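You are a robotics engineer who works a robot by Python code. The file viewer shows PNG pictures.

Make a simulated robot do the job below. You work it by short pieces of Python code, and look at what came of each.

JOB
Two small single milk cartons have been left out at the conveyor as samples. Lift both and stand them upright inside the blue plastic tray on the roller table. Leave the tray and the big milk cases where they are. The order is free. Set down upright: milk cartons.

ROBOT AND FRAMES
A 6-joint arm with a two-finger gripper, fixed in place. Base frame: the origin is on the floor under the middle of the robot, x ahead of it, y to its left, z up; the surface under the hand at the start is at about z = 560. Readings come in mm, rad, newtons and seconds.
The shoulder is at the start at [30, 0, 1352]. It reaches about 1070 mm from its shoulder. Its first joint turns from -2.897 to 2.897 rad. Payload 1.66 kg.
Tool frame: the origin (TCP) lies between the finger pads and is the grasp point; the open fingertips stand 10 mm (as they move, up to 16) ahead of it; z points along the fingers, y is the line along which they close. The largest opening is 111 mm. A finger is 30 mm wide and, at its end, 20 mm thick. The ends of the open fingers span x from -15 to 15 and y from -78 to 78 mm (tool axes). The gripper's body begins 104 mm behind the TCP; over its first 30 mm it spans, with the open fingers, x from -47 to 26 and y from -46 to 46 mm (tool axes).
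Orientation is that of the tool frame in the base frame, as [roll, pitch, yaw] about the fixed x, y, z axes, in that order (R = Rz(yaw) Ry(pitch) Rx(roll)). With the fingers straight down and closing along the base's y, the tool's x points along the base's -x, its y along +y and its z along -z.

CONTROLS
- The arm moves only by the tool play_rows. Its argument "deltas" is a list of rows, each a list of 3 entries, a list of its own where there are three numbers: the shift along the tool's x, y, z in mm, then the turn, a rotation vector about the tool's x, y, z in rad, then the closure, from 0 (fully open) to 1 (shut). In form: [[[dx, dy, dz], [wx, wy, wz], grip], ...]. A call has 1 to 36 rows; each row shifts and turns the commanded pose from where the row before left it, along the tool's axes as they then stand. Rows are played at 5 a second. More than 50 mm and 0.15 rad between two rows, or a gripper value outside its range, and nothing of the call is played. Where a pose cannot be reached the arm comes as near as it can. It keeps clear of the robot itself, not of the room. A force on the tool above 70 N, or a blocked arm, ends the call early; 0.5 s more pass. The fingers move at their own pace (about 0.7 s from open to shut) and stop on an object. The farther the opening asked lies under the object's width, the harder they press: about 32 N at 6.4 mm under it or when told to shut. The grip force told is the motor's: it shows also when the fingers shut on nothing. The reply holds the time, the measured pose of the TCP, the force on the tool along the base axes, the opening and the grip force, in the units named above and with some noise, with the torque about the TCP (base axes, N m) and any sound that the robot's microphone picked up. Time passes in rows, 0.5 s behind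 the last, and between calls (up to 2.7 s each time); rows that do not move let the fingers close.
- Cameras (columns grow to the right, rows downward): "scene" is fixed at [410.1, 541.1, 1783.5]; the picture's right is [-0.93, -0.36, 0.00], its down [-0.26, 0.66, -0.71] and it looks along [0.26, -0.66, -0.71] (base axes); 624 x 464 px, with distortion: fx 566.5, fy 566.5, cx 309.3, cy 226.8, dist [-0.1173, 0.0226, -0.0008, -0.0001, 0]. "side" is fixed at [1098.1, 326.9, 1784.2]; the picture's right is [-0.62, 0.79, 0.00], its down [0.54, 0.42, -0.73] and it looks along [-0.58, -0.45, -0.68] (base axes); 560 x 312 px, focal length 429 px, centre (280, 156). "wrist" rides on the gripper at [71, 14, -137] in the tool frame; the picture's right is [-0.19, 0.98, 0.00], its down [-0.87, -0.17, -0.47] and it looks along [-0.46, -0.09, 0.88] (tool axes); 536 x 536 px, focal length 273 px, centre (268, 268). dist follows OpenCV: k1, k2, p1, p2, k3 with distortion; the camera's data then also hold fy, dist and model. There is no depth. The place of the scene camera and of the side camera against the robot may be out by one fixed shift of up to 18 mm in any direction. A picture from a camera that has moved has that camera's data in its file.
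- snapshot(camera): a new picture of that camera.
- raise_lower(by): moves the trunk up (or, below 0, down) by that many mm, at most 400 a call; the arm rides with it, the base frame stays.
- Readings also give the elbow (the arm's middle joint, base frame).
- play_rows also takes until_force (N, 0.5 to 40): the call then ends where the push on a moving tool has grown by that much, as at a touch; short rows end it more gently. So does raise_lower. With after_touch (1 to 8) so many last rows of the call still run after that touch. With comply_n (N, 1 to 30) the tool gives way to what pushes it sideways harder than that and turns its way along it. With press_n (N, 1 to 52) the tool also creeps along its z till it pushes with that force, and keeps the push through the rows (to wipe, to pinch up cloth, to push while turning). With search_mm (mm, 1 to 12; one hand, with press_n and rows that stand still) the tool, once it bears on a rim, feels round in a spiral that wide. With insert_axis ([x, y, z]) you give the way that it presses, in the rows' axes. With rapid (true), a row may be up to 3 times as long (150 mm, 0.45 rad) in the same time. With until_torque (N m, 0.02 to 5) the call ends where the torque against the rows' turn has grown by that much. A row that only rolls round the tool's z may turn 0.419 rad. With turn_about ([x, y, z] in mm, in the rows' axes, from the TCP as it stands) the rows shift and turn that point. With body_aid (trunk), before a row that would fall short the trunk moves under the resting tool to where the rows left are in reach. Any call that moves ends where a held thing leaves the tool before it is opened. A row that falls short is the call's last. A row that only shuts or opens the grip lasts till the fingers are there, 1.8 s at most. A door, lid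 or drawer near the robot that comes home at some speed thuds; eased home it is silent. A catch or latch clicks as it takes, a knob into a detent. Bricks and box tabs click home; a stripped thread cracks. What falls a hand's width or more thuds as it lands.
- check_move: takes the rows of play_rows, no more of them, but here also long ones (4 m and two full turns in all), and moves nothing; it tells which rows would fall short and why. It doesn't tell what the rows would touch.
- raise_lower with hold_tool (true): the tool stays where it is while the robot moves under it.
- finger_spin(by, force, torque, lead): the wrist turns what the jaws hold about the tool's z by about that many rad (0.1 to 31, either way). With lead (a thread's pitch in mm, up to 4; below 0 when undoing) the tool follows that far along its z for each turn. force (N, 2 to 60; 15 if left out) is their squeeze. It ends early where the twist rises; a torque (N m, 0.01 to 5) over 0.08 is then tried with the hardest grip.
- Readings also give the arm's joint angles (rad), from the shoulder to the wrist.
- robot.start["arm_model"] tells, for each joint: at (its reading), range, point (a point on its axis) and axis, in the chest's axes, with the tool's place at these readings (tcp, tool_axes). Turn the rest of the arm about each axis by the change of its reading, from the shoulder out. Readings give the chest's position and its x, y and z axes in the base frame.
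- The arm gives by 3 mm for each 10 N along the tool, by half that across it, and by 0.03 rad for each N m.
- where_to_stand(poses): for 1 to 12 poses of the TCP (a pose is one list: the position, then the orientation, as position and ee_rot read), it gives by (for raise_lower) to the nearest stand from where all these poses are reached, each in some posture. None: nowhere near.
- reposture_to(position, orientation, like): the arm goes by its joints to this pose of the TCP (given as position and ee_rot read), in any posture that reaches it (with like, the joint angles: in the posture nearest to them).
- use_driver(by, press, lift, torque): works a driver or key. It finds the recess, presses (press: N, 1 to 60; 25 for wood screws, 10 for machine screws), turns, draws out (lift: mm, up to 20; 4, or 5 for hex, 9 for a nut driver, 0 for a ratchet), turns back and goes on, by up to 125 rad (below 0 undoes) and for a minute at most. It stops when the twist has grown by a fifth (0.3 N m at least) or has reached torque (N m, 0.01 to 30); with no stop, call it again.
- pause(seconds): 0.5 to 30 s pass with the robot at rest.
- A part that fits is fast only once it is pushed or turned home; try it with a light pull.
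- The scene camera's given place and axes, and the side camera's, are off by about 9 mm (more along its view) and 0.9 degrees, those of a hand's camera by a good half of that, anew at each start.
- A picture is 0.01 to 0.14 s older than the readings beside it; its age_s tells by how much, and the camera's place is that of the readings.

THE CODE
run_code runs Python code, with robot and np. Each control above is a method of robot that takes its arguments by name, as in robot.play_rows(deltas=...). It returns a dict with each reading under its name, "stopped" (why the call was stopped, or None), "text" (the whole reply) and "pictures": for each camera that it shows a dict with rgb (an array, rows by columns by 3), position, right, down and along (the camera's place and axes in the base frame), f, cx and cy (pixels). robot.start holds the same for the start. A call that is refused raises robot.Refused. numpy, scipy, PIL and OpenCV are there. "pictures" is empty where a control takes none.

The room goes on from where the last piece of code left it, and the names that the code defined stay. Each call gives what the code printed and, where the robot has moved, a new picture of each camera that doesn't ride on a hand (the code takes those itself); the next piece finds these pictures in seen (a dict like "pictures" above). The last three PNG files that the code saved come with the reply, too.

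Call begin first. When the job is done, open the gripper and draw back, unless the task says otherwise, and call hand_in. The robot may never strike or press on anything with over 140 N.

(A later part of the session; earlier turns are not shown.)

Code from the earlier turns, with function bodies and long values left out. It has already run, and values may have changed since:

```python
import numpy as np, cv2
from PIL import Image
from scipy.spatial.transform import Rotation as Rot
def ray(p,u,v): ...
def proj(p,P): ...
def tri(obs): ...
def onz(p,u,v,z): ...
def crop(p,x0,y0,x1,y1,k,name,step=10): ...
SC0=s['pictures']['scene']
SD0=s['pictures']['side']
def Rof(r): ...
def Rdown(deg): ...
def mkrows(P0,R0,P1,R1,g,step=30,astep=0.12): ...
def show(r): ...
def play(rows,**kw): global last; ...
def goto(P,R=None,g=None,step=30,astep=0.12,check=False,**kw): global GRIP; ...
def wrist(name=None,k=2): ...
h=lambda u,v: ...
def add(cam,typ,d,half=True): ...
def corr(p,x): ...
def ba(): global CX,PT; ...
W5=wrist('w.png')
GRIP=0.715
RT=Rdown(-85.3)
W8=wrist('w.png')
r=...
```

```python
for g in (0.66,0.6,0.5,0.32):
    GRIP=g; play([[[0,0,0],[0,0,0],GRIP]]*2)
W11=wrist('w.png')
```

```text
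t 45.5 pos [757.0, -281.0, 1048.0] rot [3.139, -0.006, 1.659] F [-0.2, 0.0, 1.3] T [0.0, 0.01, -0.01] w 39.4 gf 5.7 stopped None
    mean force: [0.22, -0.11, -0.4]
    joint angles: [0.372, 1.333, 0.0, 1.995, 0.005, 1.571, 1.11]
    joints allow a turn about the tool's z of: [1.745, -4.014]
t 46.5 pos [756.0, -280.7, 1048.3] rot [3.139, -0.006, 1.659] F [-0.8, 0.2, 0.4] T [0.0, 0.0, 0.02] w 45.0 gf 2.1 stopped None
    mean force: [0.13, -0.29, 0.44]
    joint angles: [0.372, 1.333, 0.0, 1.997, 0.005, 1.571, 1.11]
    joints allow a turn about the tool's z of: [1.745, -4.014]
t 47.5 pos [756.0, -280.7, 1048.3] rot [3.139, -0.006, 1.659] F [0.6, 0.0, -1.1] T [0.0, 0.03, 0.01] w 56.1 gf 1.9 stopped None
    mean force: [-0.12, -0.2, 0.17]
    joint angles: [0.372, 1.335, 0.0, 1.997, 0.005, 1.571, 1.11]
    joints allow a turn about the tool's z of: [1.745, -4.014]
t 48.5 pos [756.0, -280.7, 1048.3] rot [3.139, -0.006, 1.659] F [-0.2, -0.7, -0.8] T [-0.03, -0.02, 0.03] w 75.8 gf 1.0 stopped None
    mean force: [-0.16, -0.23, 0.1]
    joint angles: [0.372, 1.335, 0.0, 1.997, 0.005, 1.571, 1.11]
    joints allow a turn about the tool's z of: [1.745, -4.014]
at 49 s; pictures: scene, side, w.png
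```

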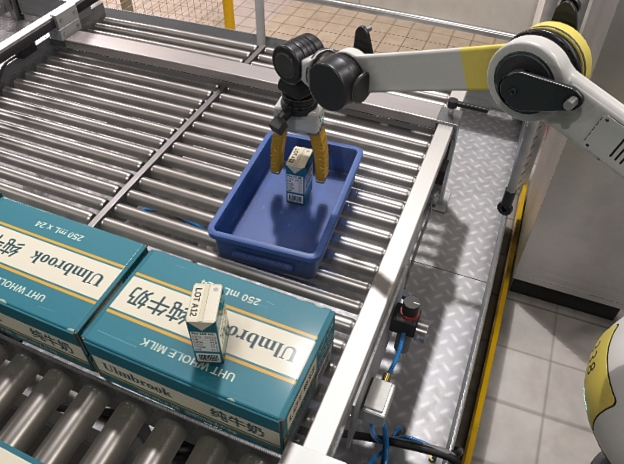

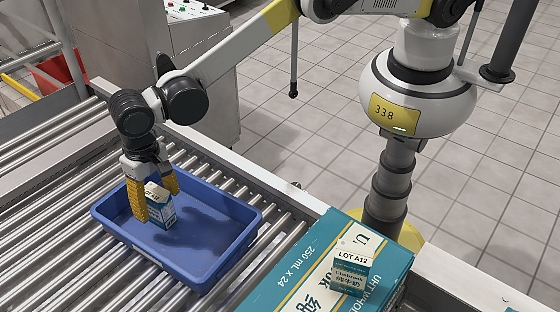

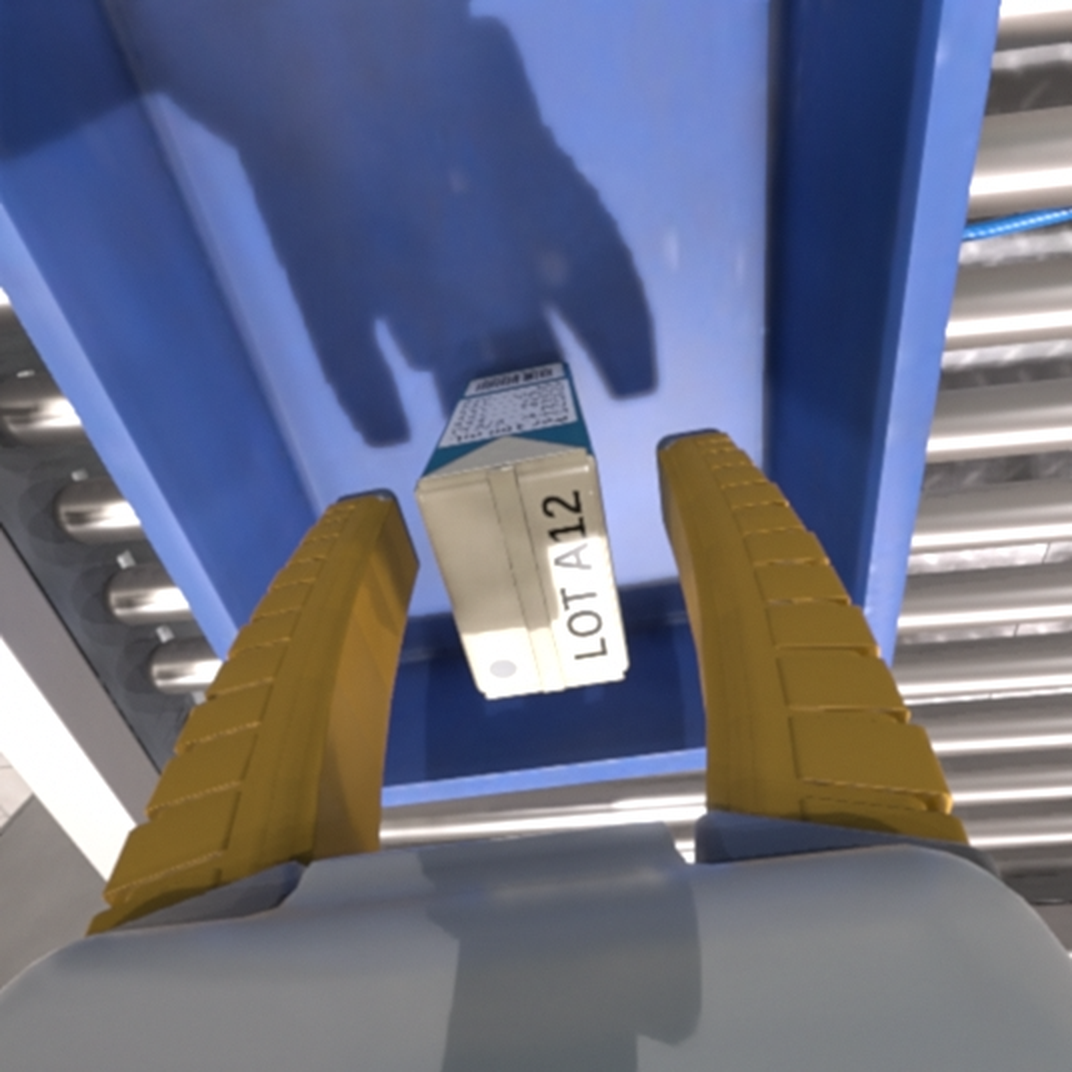

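```python
goto([756,-281,1130],RT,step=12)
goto([750,-260,1270],RT,step=30)
RB=Rdown(-70.6)
goto([697,181,1270],RB,step=30)
goto([697,181,1225],RB,step=15)
W12=wrist('w.png')
q=corr(W12,CX['w'])
for k in ('Bs','BL','Bdot','Bfar','Btwo'): print(k,proj(q,PT[k])*2+.5)
```

```text
t 50.4 pos [756.2, -281.8, 1129.7] rot [-3.139, 0.004, 1.651] F [-0.6, -0.9, 0.1] T [-0.01, -0.03, -0.01] w 75.8 gf 0.7 stopped None
    joint angles: [0.368, 1.211, 0.0, 1.881, -0.007, 1.573, 1.122]
    joints allow a turn about the tool's z of: [1.745, -4.014]
t 51.9 pos [750.8, -259.6, 1270.1] rot [-3.139, 0.004, 1.651] F [-0.4, 0.1, -0.6] T [0.02, 0.02, 0.01] w 75.8 gf 1.1 stopped None
    joint angles: [0.344, 1.033, 0.0, 1.642, -0.007, 1.573, 1.147]
    joints allow a turn about the tool's z of: [1.745, -4.014]
t 55.4 pos [695.5, 181.6, 1270.2] rot [-3.14, -0.003, 1.91] F [0.2, -0.5, -0.4] T [-0.04, -0.05, 0.01] w 75.8 gf 1.2 stopped None
    joint angles: [-0.265, 0.763, 0.0, 1.871, 0.003, 1.571, 1.494]
    joints allow a turn about the tool's z of: [1.396, -4.363]
t 56.5 pos [696.5, 180.2, 1226.4] rot [3.14, 0.003, 1.91] F [0.3, 1.0, -0.5] T [-0.03, 0.01, 0.0] w 75.8 gf 1.2 stopped None
    joint angles: [-0.265, 0.812, 0.0, 1.97, -0.002, 1.569, 1.496]
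    joints allow a turn about the tool's z of: [1.396, -4.363]
Bs [[512.27976603 539.07578353]]
BL [[598.05292641 541.7763055 ]]
Bdot [[498.33728121 559.48038251]]
Bfar [[456.4342304  395.83184451]]
Btwo [[571.10520886 374.20707935]]
at 57 s; pictures: scene, side, w.png
```

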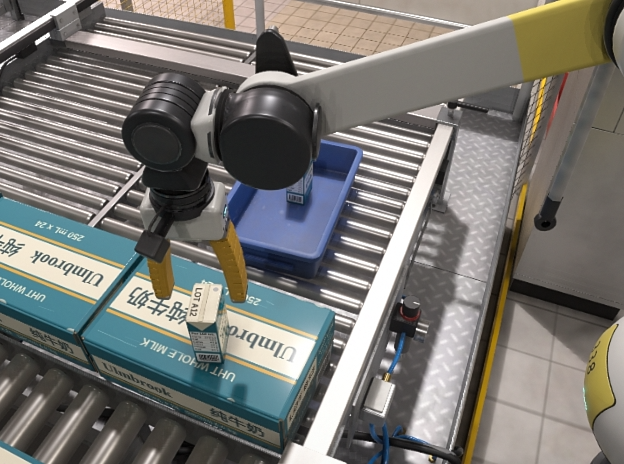

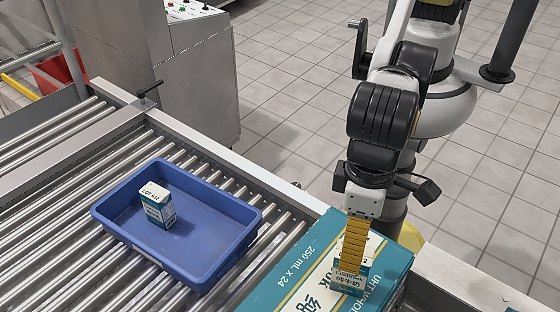

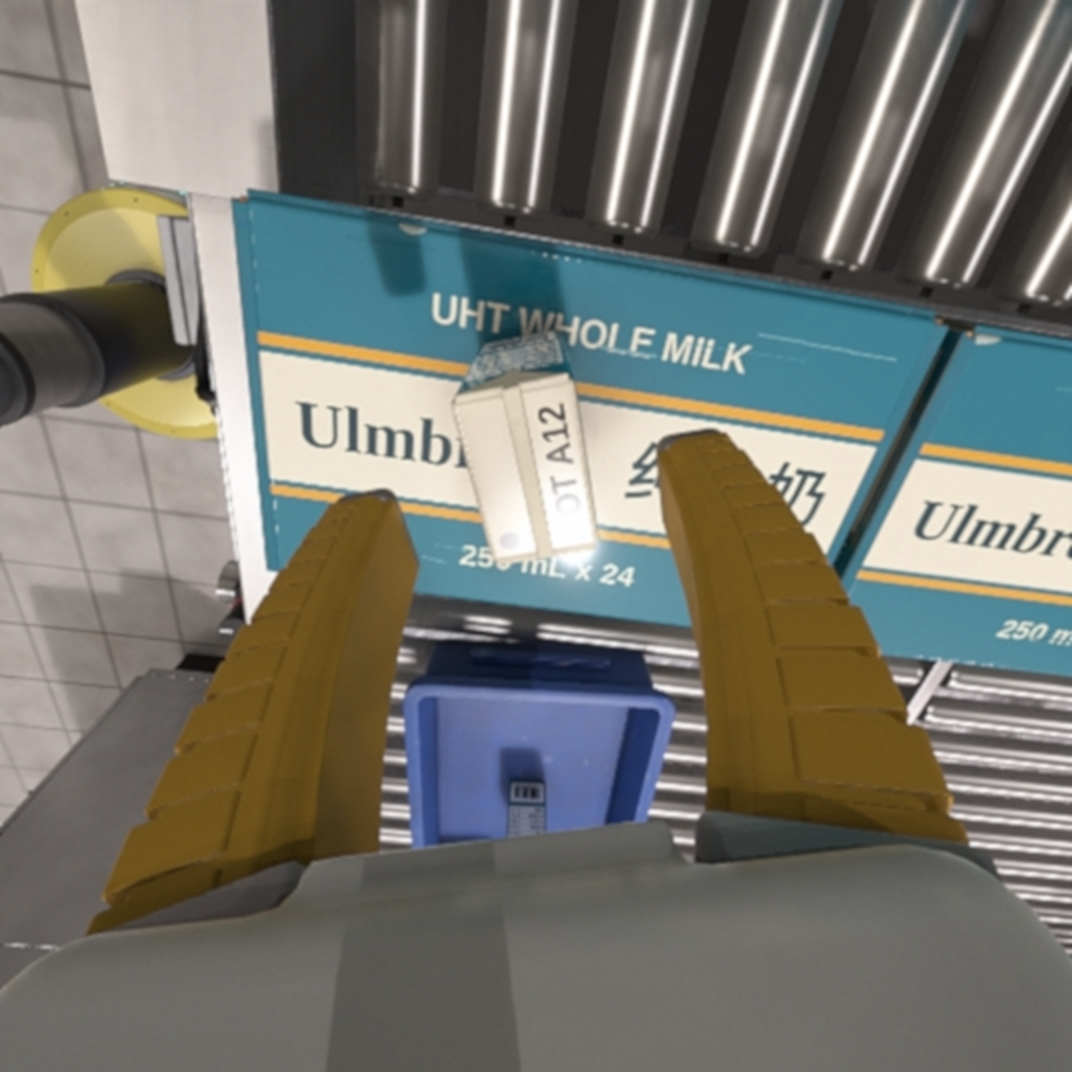

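```python
r=goto([697,181.5,1160],RB,step=10,until_force=5)
if r['stopped'] is None:
    for g in (0.5,0.6):
        GRIP=g; play([[[0,0,0],[0,0,0],GRIP]]*2)
    GRIP=0.71; play([[[0,0,0],[0,0,0],GRIP]]*3)
W13=wrist('w.png')
```

```text
t 59.7 pos [698.7, 183.4, 1158.4] rot [3.14, 0.003, 1.91] F [0.5, 0.7, -0.1] T [-0.03, 0.05, 0.01] w 75.8 gf 1.4 stopped None
    joint angles: [-0.269, 0.902, 0.0, 2.105, -0.002, 1.569, 1.499]
    joints allow a turn about the tool's z of: [1.396, -4.363]
t 60.4 pos [698.7, 183.3, 1158.4] rot [3.14, 0.003, 1.91] F [0.3, -0.8, 0.2] T [-0.02, 0.0, 0.01] w 56.1 gf 1.5 stopped None
    mean force: [-0.33, -0.36, -0.32]
    joint angles: [-0.269, 0.902, 0.0, 2.105, -0.002, 1.569, 1.499]
    joints allow a turn about the tool's z of: [1.396, -4.363]
t 61.4 pos [698.6, 183.4, 1158.5] rot [3.14, -0.001, 1.911] F [0.0, -0.2, -0.6] T [-0.01, 0.03, -0.03] w 44.3 gf 1.7 stopped None
    mean force: [0.0, 0.03, 0.16]
    joint angles: [-0.267, 0.902, 0.0, 2.105, 0.002, 1.569, 1.497]
    joints allow a turn about the tool's z of: [1.396, -4.363]
t 62.8 pos [696.6, 182.8, 1158.6] rot [3.138, -0.001, 1.911] F [-1.9, -0.8, 2.5] T [-0.03, 0.01, 0.05] w 37.0 gf 21.4 stopped None
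    mean force: [-0.86, -0.32, 1.75]
    joint angles: [-0.267, 0.901, 0.0, 2.103, 0.002, 1.569, 1.497]
    joints allow a turn about the tool's z of: [1.396, -4.363]
at 63 s; pictures: scene, side, w.png
```

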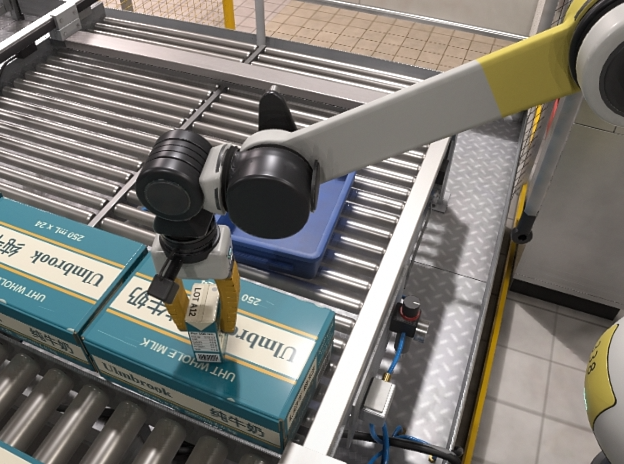

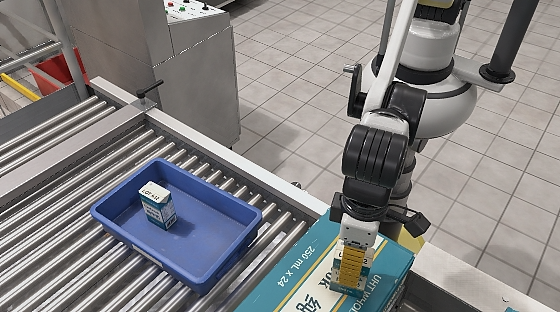

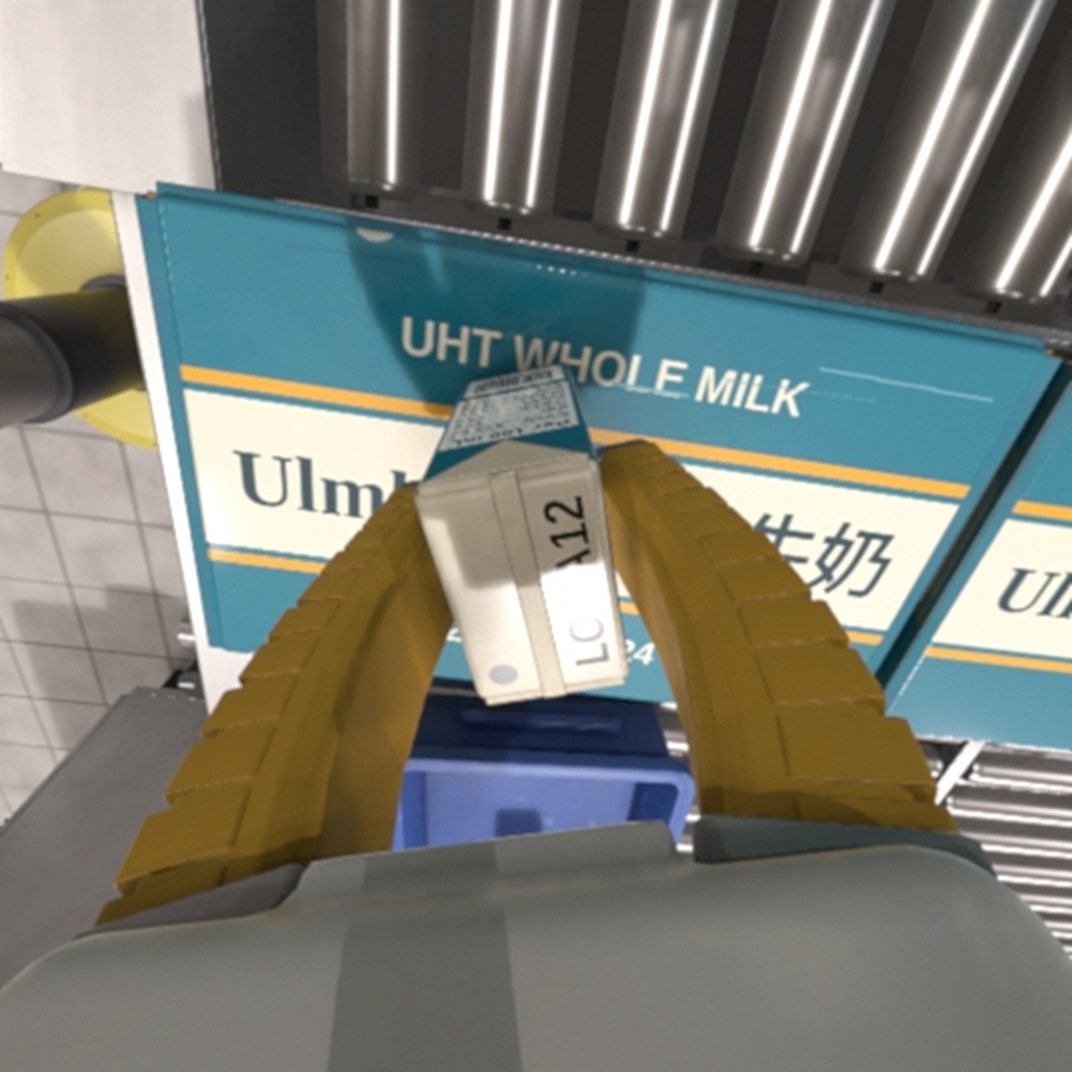

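```python
goto([697,182,1225],RB,step=10)
r=robot.pause(seconds=0.8);last=r;show(r)
if r['mean force'][2]<-2:
    goto([735,-100,1215],RT,step=20)
    goto([746,-172,1170],RT,step=15)
W14=wrist('w.png')
```

```text
t 64.6 pos [696.3, 180.4, 1223.7] rot [3.138, -0.001, 1.911] F [0.9, -0.4, 0.4] T [0.01, -0.01, 0.02] w 33.3 gf 2.2 stopped None
    joint angles: [-0.265, 0.813, 0.0, 1.972, 0.002, 1.567, 1.496]
    joints allow a turn about the tool's z of: [1.396, -4.363]
t 65.4 pos [696.4, 180.4, 1223.5] rot [3.138, -0.001, 1.911] F [0.2, -0.5, 0.4] T [-0.03, 0.04, -0.01] w 33.3 gf 1.4 stopped None
    mean force: [0.01, -0.22, 0.11]
    joint angles: [-0.265, 0.813, 0.0, 1.974, 0.002, 1.567, 1.496]
at 65 s; pictures: scene, side, w.png
```

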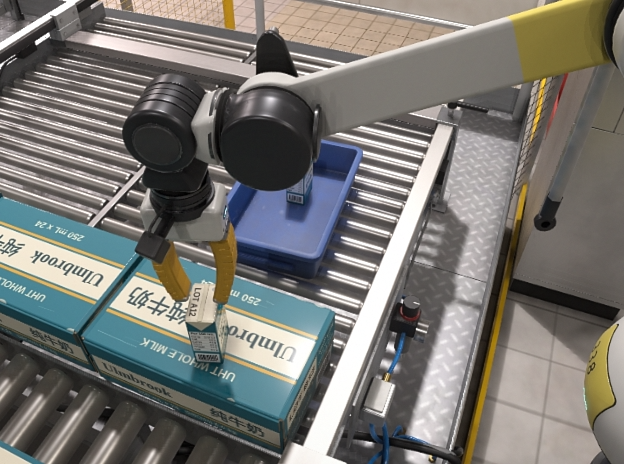

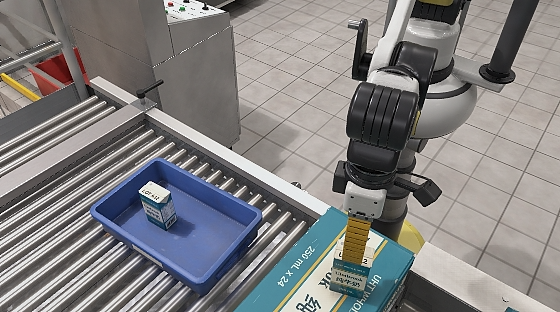

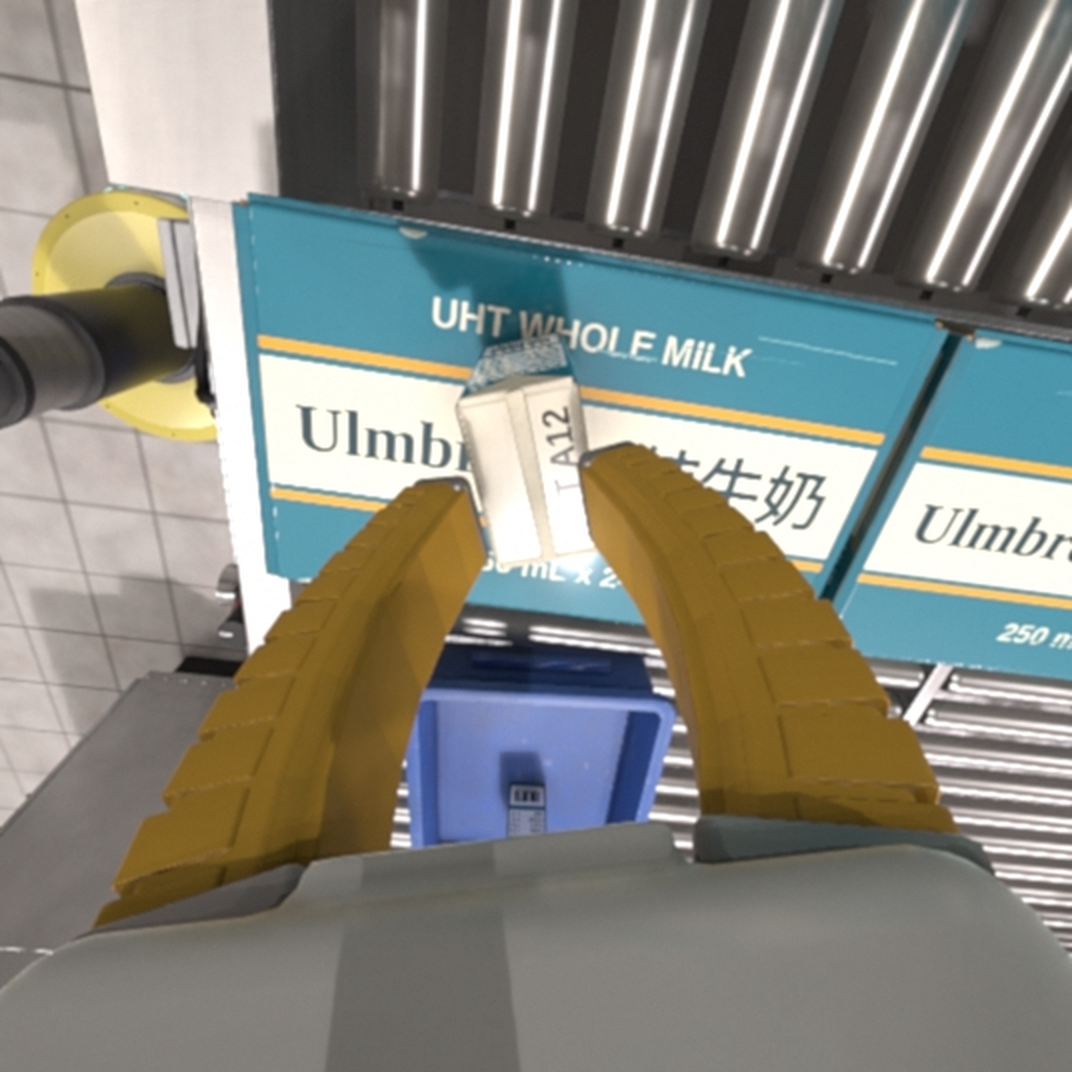

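```python
GRIP=0.32; play([[[0,0,0],[0,0,0],GRIP]]*2)
W15=wrist()
crop(W15,200,140,330,300,6,'a.png',20)
q=corr(W15,CX['w'])
p=robot.snapshot(camera='scene')['pictures']['scene']; crop(p,165,260,255,375,8,'b.png',20)
crop(W5,330,0,536,230,4,'c.png',20)
```

```text
t 66.4 pos [696.5, 180.5, 1223.4] rot [3.138, -0.001, 1.911] F [0.2, -0.4, 0.0] T [-0.03, 0.03, 0.01] w 76.1 gf 0.9 stopped None
    mean force: [0.0, -0.01, -0.06]
    joint angles: [-0.265, 0.813, 0.0, 1.974, 0.002, 1.567, 1.496]
    joints allow a turn about the tool's z of: [1.396, -4.363]
at 66 s; pictures: scene, side, a.png, b.png, c.png
```

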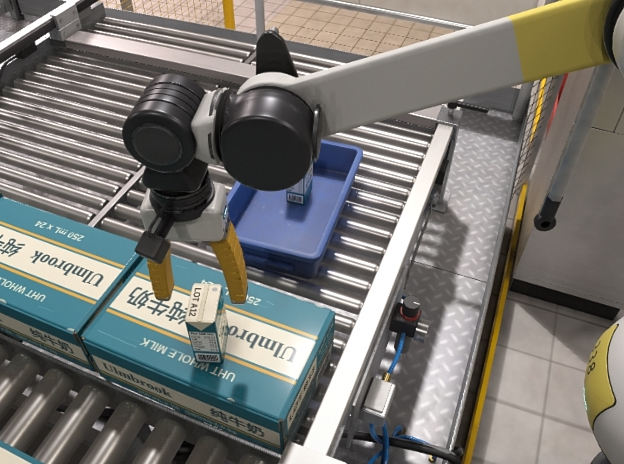

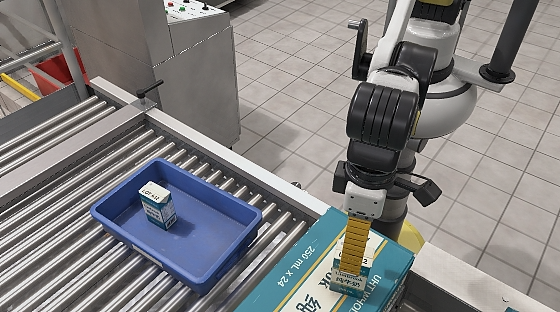

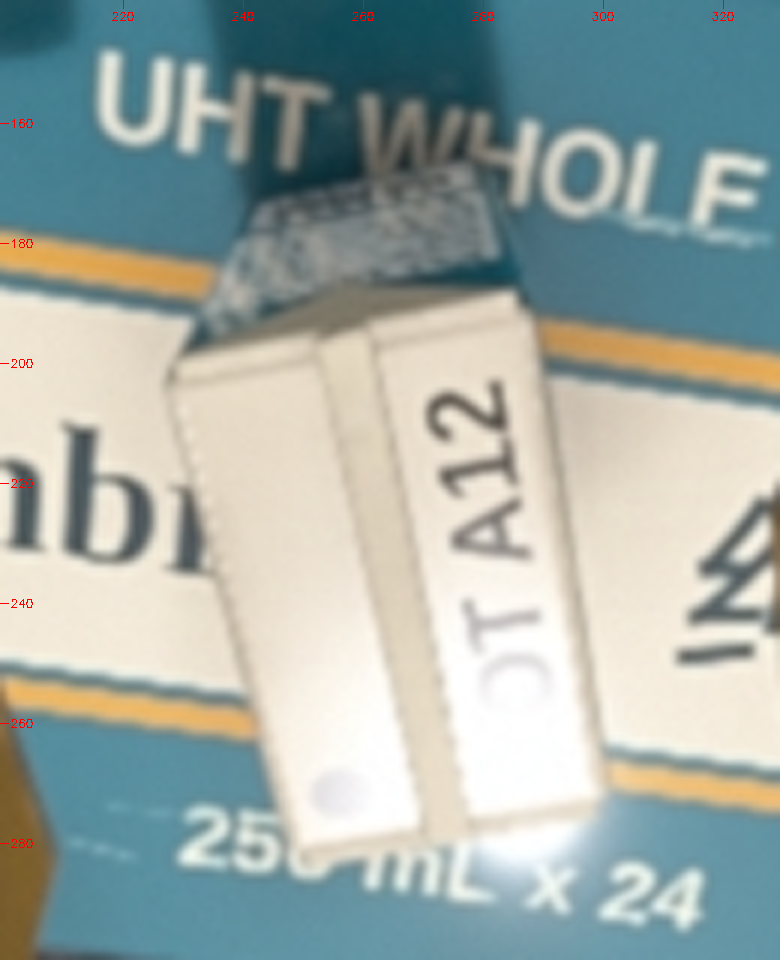

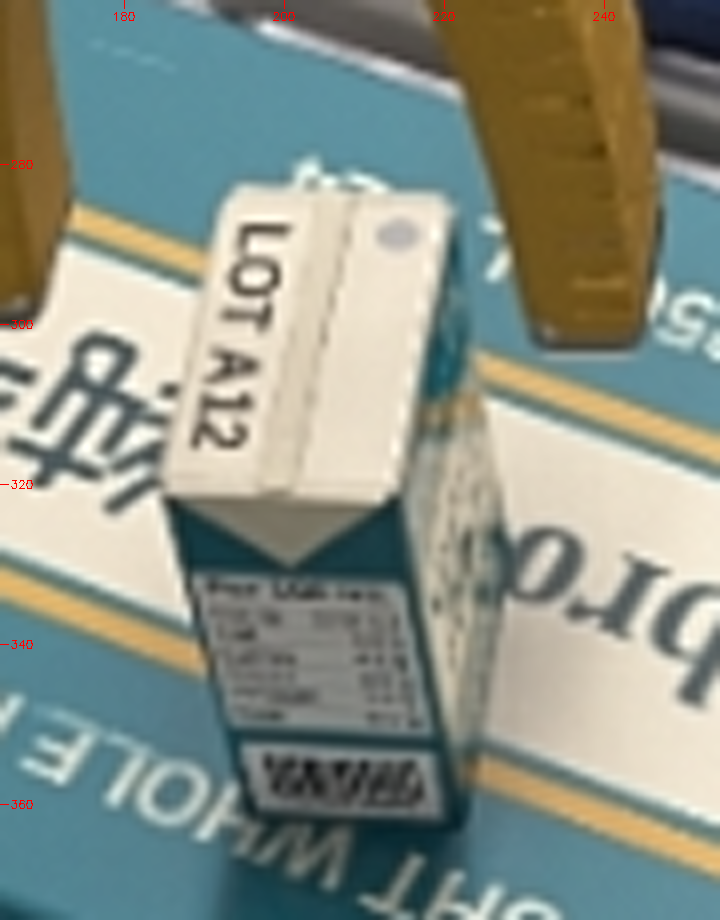

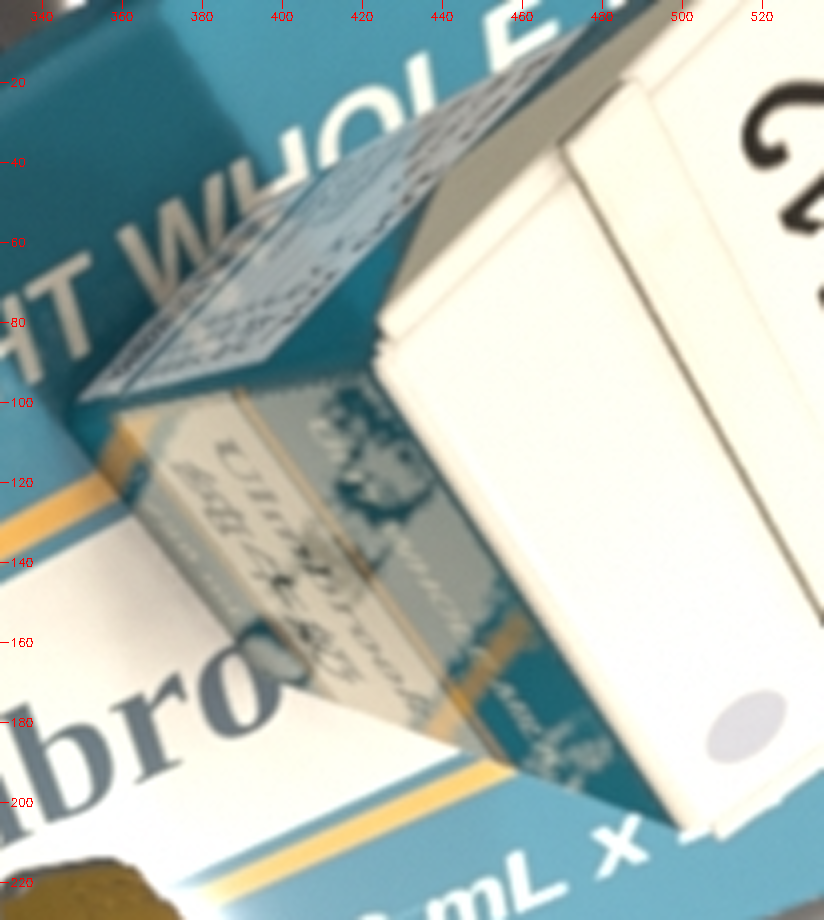

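```python
def still(n=3): return play([[[0,0,0],[0,0,0],GRIP]]*n)
def meanF(t=1.0):
    global last
    r=robot.pause(seconds=t);last=r
    print('   z',r['position'][2],'meanF',r['mean force'],'w',r['gripper_width'],'gf',r['grip_force']);return r['mean force']
r=goto([697,181.5,1153],RB,step=10,until_force=5)
for g in (0.5,0.6):
    GRIP=g; still(2)
GRIP=0.715; still(3)
meanF()
for i in range(4):
    last=robot.play_rows(deltas=[[[0,0,-0.5],[0,0,0],GRIP]]*3)
    meanF()
W16=wrist('w.png')
```

```text
t 69.6 pos [696.5, 181.5, 1155.1] rot [-3.136, -0.001, 1.912] F [0.3, -0.5, -0.2] T [0.02, 0.02, -0.02] w 75.3 gf 1.2 stopped None
    joint angles: [-0.267, 0.911, 0.0, 2.107, 0.0, 1.576, 1.496]
    joints allow a turn about the tool's z of: [1.396, -4.363]
t 70.6 pos [696.5, 181.3, 1155.2] rot [-3.136, -0.001, 1.912] F [0.3, -0.3, 0.0] T [-0.01, -0.01, 0.0] w 56.4 gf 1.4 stopped None
    mean force: [-0.15, 0.16, -0.29]
    joint angles: [-0.265, 0.911, 0.0, 2.107, 0.0, 1.576, 1.496]
    joints allow a turn about the tool's z of: [1.396, -4.363]
t 71.6 pos [696.4, 181.4, 1155.2] rot [-3.136, -0.001, 1.912] F [0.5, -0.7, 0.4] T [0.0, -0.03, -0.04] w 44.9 gf 1.6 stopped None
    mean force: [-0.34, 0.16, 0.13]
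    joint angles: [-0.265, 0.911, 0.0, 2.107, 0.0, 1.576, 1.496]
    joints allow a turn about the tool's z of: [1.396, -4.363]
t 72.8 pos [697.7, 182.7, 1156.4] rot [-3.138, -0.001, 1.912] F [0.3, 0.9, 4.3] T [0.02, -0.06, 0.01] w 36.7 gf 23.4 stopped None
    mean force: [0.66, -0.02, 1.87]
    joint angles: [-0.265, 0.909, 0.0, 2.105, 0.0, 1.574, 1.496]
    joints allow a turn about the tool's z of: [1.396, -4.363]
   z 1156.4 meanF [0.53, 0.3, 2.54] w 36.7 gf 21.6
   z 1156.5 meanF [0.07, -0.26, 0.1] w 36.7 gf 21.0
   z 1156.8 meanF [-0.2, 0.11, -2.74] w 36.5 gf 19.1
   z 1158.7 meanF [-0.16, 0.03, -2.45] w 36.5 gf 19.9
   z 1160.5 meanF [-0.05, -0.22, -2.49] w 36.5 gf 19.8
at 81 s; pictures: scene, side, w.png
```

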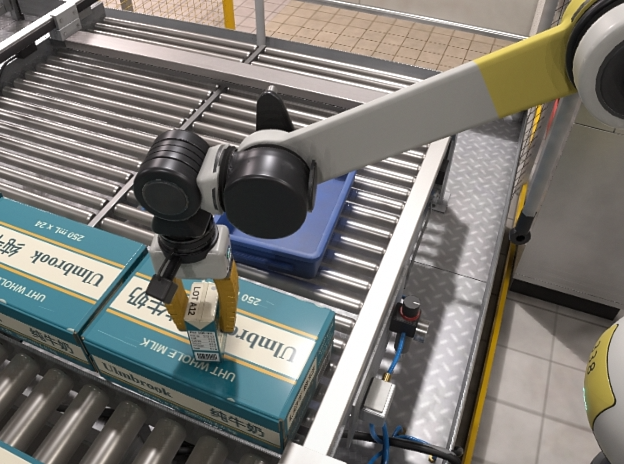

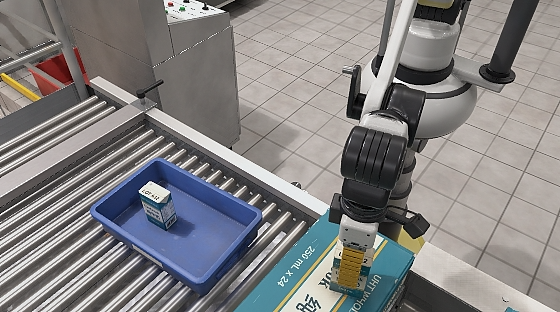

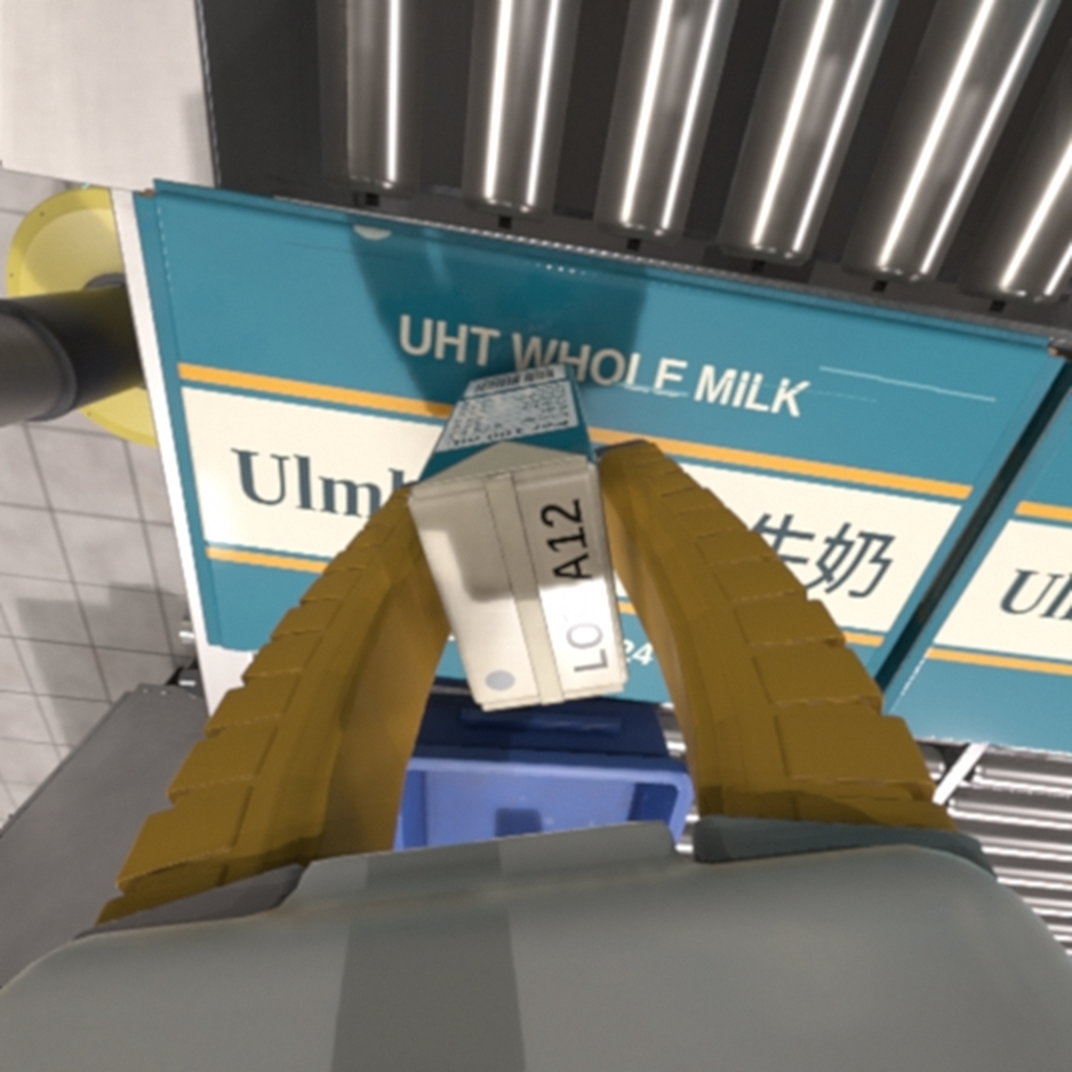

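```python
GRIP=0.78; still(3)
meanF()
Wa=wrist()
last=robot.play_rows(deltas=[[[0,0,-1],[0,0,0],GRIP]]*8);show(last)
meanF(1)
Wb=wrist()
meanF(5)
Wc=wrist()
def cmp(ims,name='a.png'):
    Image.fromarray(np.hstack([cv2.resize(i['rgb'][170:370,190:330],None,fx=3,fy=3,interpolation=cv2.INTER_CUBIC) for i in ims])).save(name)
def spot(p):
    im=p['rgb'][320:352,238:266].astype(float)
    d=(im[...,2]-im[...,0])/im.sum(2)
    g=im[...,0]
    m=(d>0.0)&(g>120)&(g<225)
    n,l,st,ce=cv2.connectedComponentsWithStats(m.astype(np.uint8))
    return [(int(st[i,4]),(ce[i]+[238,320]).round(2).tolist()) for i in range(1,n) if st[i,4]>30]
cmp([Wa,Wb,Wc]); print([spot(i) for i in (W16,Wa,Wb,Wc)])
```

```text
t 81.7 pos [698.1, 181.5, 1160.5] rot [-3.138, -0.001, 1.912] F [-0.3, -0.3, -2.8] T [-0.02, -0.01, 0.04] w 35.3 gf 30.8 stopped None
    mean force: [0.03, -0.42, -2.58]
    joint angles: [-0.267, 0.908, 0.0, 2.098, 0.0, 1.574, 1.496]
    joints allow a turn about the tool's z of: [1.396, -4.363]
   z 1160.5 meanF [-0.19, -0.01, -2.75] w 35.3 gf 30.6
t 84.5 pos [697.2, 182.9, 1167.8] rot [-3.138, -0.001, 1.912] F [-0.7, 0.6, -3.1] T [0.04, -0.01, 0.01] w 35.3 gf 30.8 stopped None
    joint angles: [-0.267, 0.892, 0.0, 2.082, 0.0, 1.574, 1.497]
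    joints allow a turn about the tool's z of: [1.396, -4.363]
   z 1167.7 meanF [0.06, 0.13, -2.73] w 35.3 gf 31.0
   z 1167.7 meanF [0.03, -0.04, -2.73] w 35.3 gf 30.6
[[], [], [], []]
at 91 s; pictures: scene, side, a.png
```

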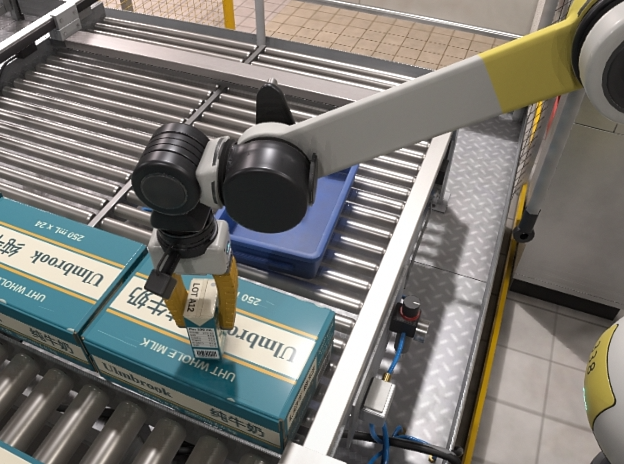

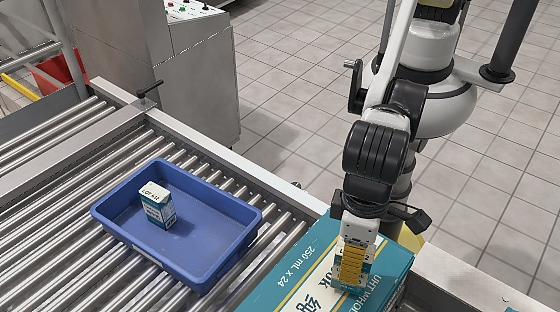

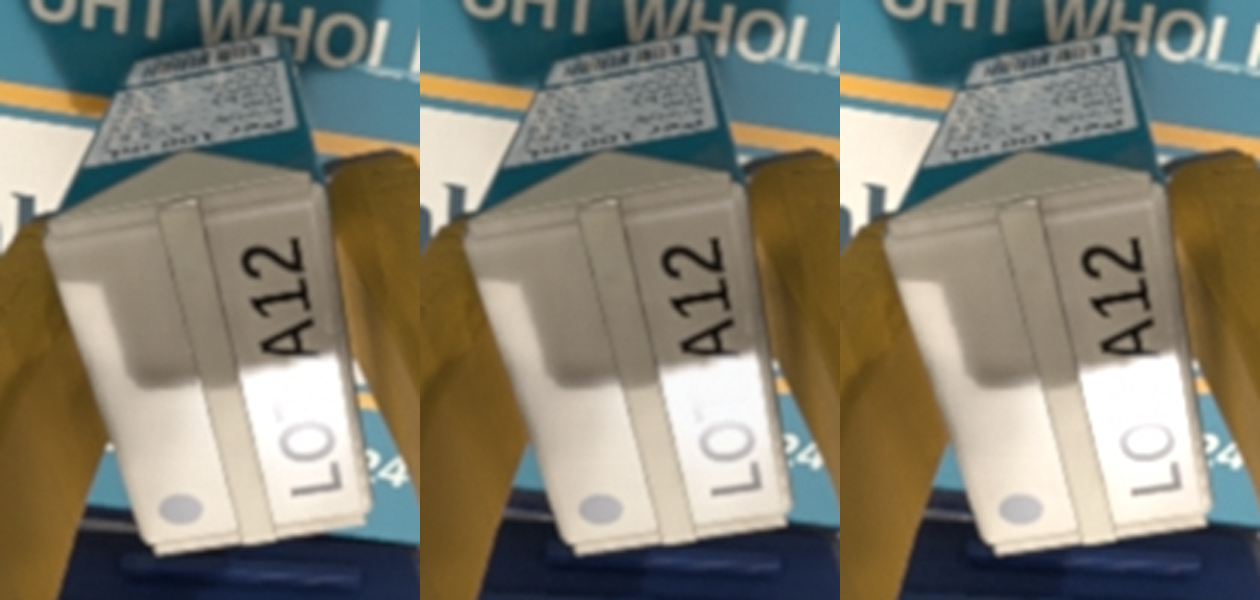

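```python
def smooth(P,R,n,**kw):
    P0=np.array(last['position'],float);R0=Rof(last['ee_rot']);P=np.array(P,float)
    rv=Rot.from_matrix(R0.T@R).as_rotvec()
    t=np.linspace(0,1,n+1);u=(1-np.cos(np.pi*t))/2
    rows=[];Rc=R0.copy()
    for d in np.diff(u):
        rows.append([(Rc.T@(P-P0)*d).tolist(),(rv*d).tolist(),float(GRIP)]);Rc=Rc@Rot.from_rotvec(rv*d).as_matrix()
    return play(rows,**kw)
smooth([697,182,1185],RB,10)
smooth([715,100,1185],RT,20)
meanF()
Wd=wrist();cmp([Wc,Wd])
```

```text
t 92.7 pos [698.2, 182.2, 1186.5] rot [-3.136, -0.001, 1.912] F [-0.1, -0.4, -2.0] T [0.01, 0.01, 0.01] w 35.3 gf 30.1 stopped None
    joint angles: [-0.265, 0.867, 0.0, 2.049, 0.0, 1.574, 1.496]
    joints allow a turn about the tool's z of: [1.396, -4.363]
t 97.0 pos [712.7, 100.0, 1185.4] rot [3.137, -0.002, 1.649] F [-0.4, -0.2, -2.3] T [-0.05, -0.02, -0.02] w 35.3 gf 30.7 stopped None
    joint angles: [-0.145, 0.862, 0.0, 2.056, 0.0, 1.567, 1.637]
    joints allow a turn about the tool's z of: [1.222, -4.538]
   z 1185.4 meanF [0.25, -0.04, -2.76] w 35.3 gf 30.3
at 98 s; pictures: scene, side, a.png
```

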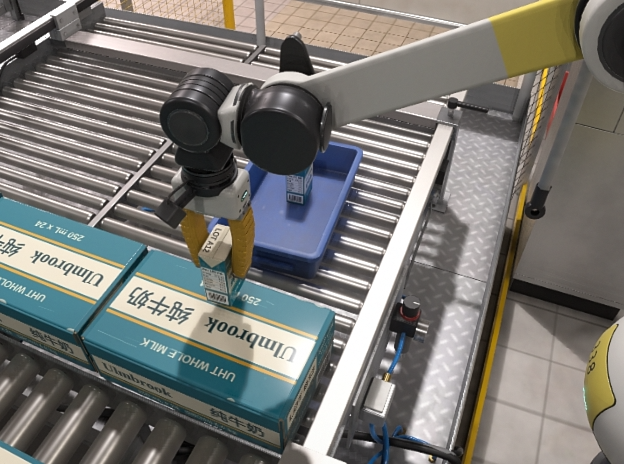

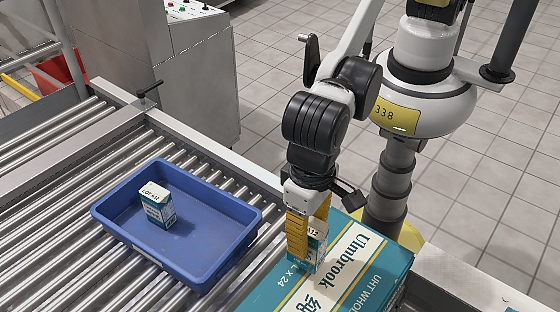

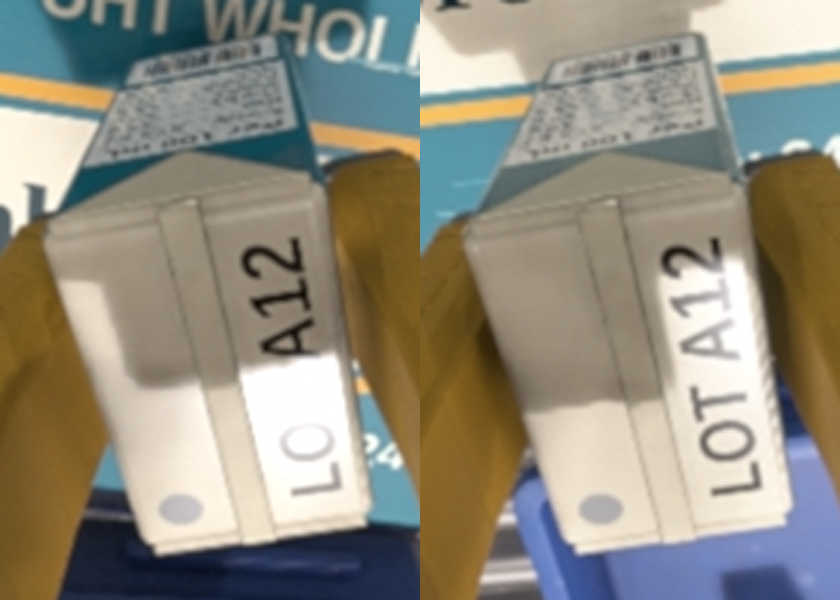

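```python
smooth([746,-170,1175],RT,36)
meanF()
We=wrist('w.png')
```

```text
t 105.6 pos [746.9, -170.7, 1175.8] rot [3.139, -0.001, 1.649] F [0.3, 0.2, -2.0] T [0.04, 0.05, -0.04] w 35.3 gf 30.5 stopped None
    joint angles: [0.234, 0.998, 0.0, 1.953, 0.002, 1.569, 1.258]
    joints allow a turn about the tool's z of: [1.745, -4.189]
   z 1175.9 meanF [0.26, -0.13, -2.58] w 35.3 gf 30.5
at 107 s; pictures: scene, side, w.png
```

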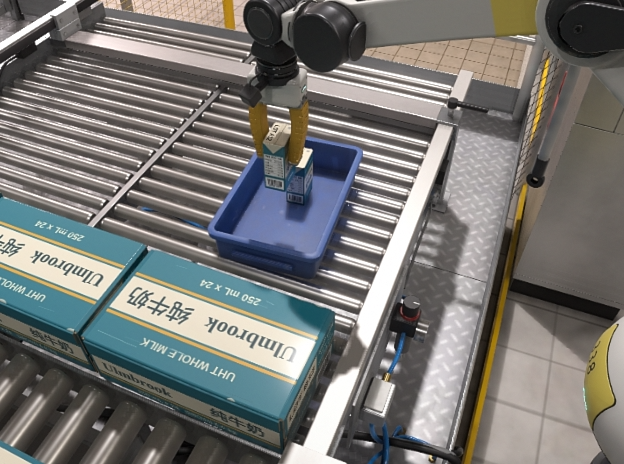

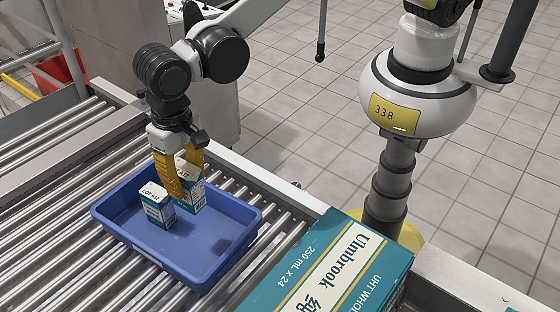

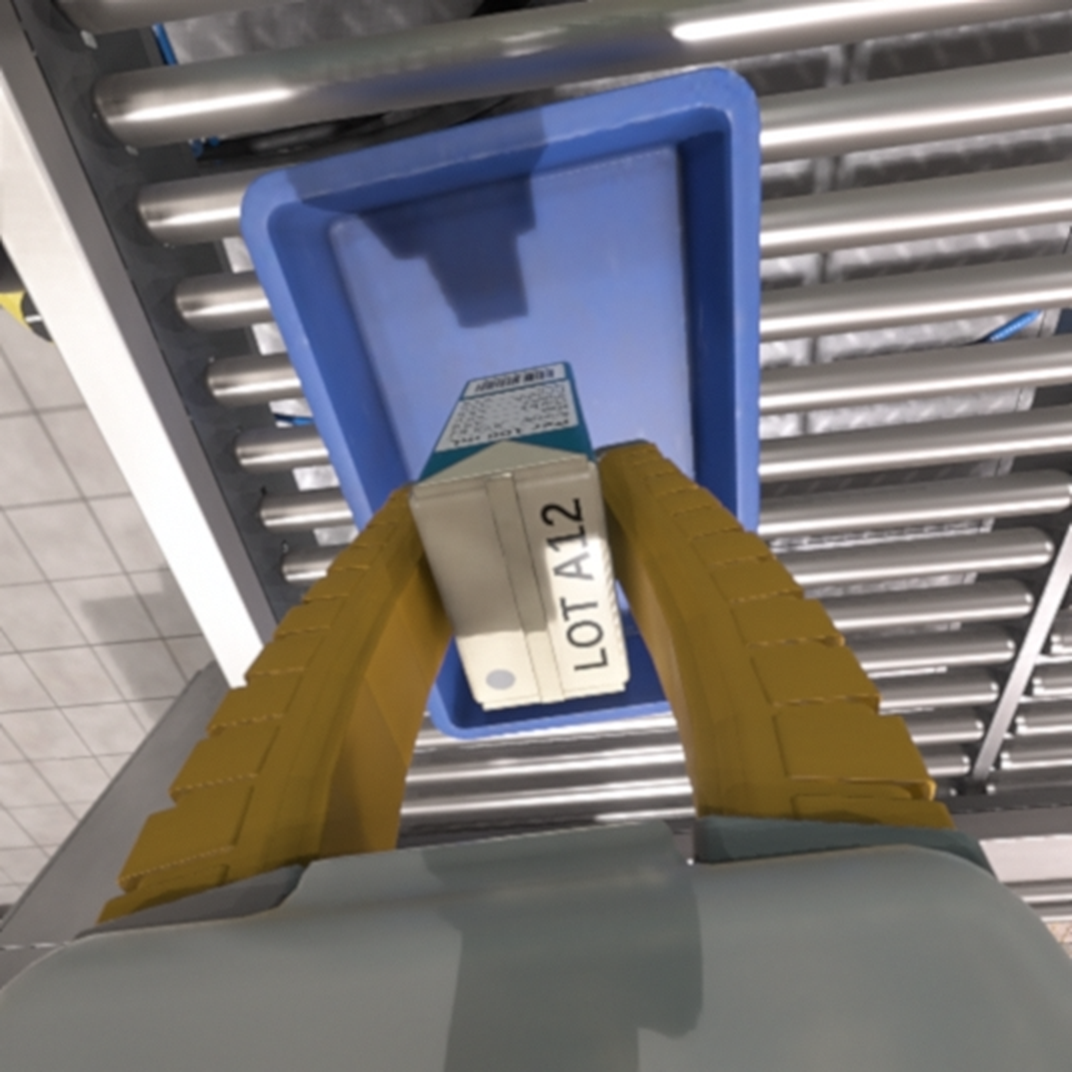

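```python
smooth([746,-170,1056],RT,28)
meanF()
goto([746,-170,1034],RT,step=1.2,until_force=3)
mf=meanF()
for i in range(4):
    if mf[2]>-0.6: break
    last=robot.play_rows(deltas=[[[0,0,0.6],[0,0,0],GRIP]]+[[[0,0,0],[0,0,0],GRIP]]*2)
    mf=meanF()
Wf=wrist('w.png')
```

```text
t 112.2 pos [745.4, -170.7, 1055.3] rot [-3.139, 0.0, 1.654] F [0.8, -0.3, -3.0] T [-0.02, 0.0, -0.05] w 35.3 gf 30.0 stopped None
    joint angles: [0.234, 1.183, 0.0, 2.147, -0.002, 1.573, 1.255]
    joints allow a turn about the tool's z of: [1.745, -4.189]
   z 1055.5 meanF [-0.18, 0.0, -2.64] w 35.3 gf 30.8
t 116.2 pos [746.7, -170.7, 1044.1] rot [-3.139, 0.0, 1.654] F [-0.8, -0.2, -2.5] T [0.01, -0.01, -0.02] w 35.3 gf 30.1 stopped stopped in row 12: the force on the tool changed by as much as was asked; the commanded pose now lies on the row's line, as far along as the tool got
    joint angles: [0.234, 1.208, 0.0, 2.162, 0.0, 1.573, 1.253]
    joints allow a turn about the tool's z of: [1.745, -4.189]
    stopped in row 12: the force on the tool changed by as much as was asked; the commanded pose now lies on the row's line, as far along as the tool got
   z 1044.1 meanF [0.14, 0.08, -2.39] w 35.3 gf 30.6
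   z 1044.1 meanF [0.24, -0.07, -2.76] w 35.3 gf 30.8
   z 1044.0 meanF [0.52, 0.06, 0.0] w 35.3 gf 30.6
at 121 s; pictures: scene, side, w.png
```

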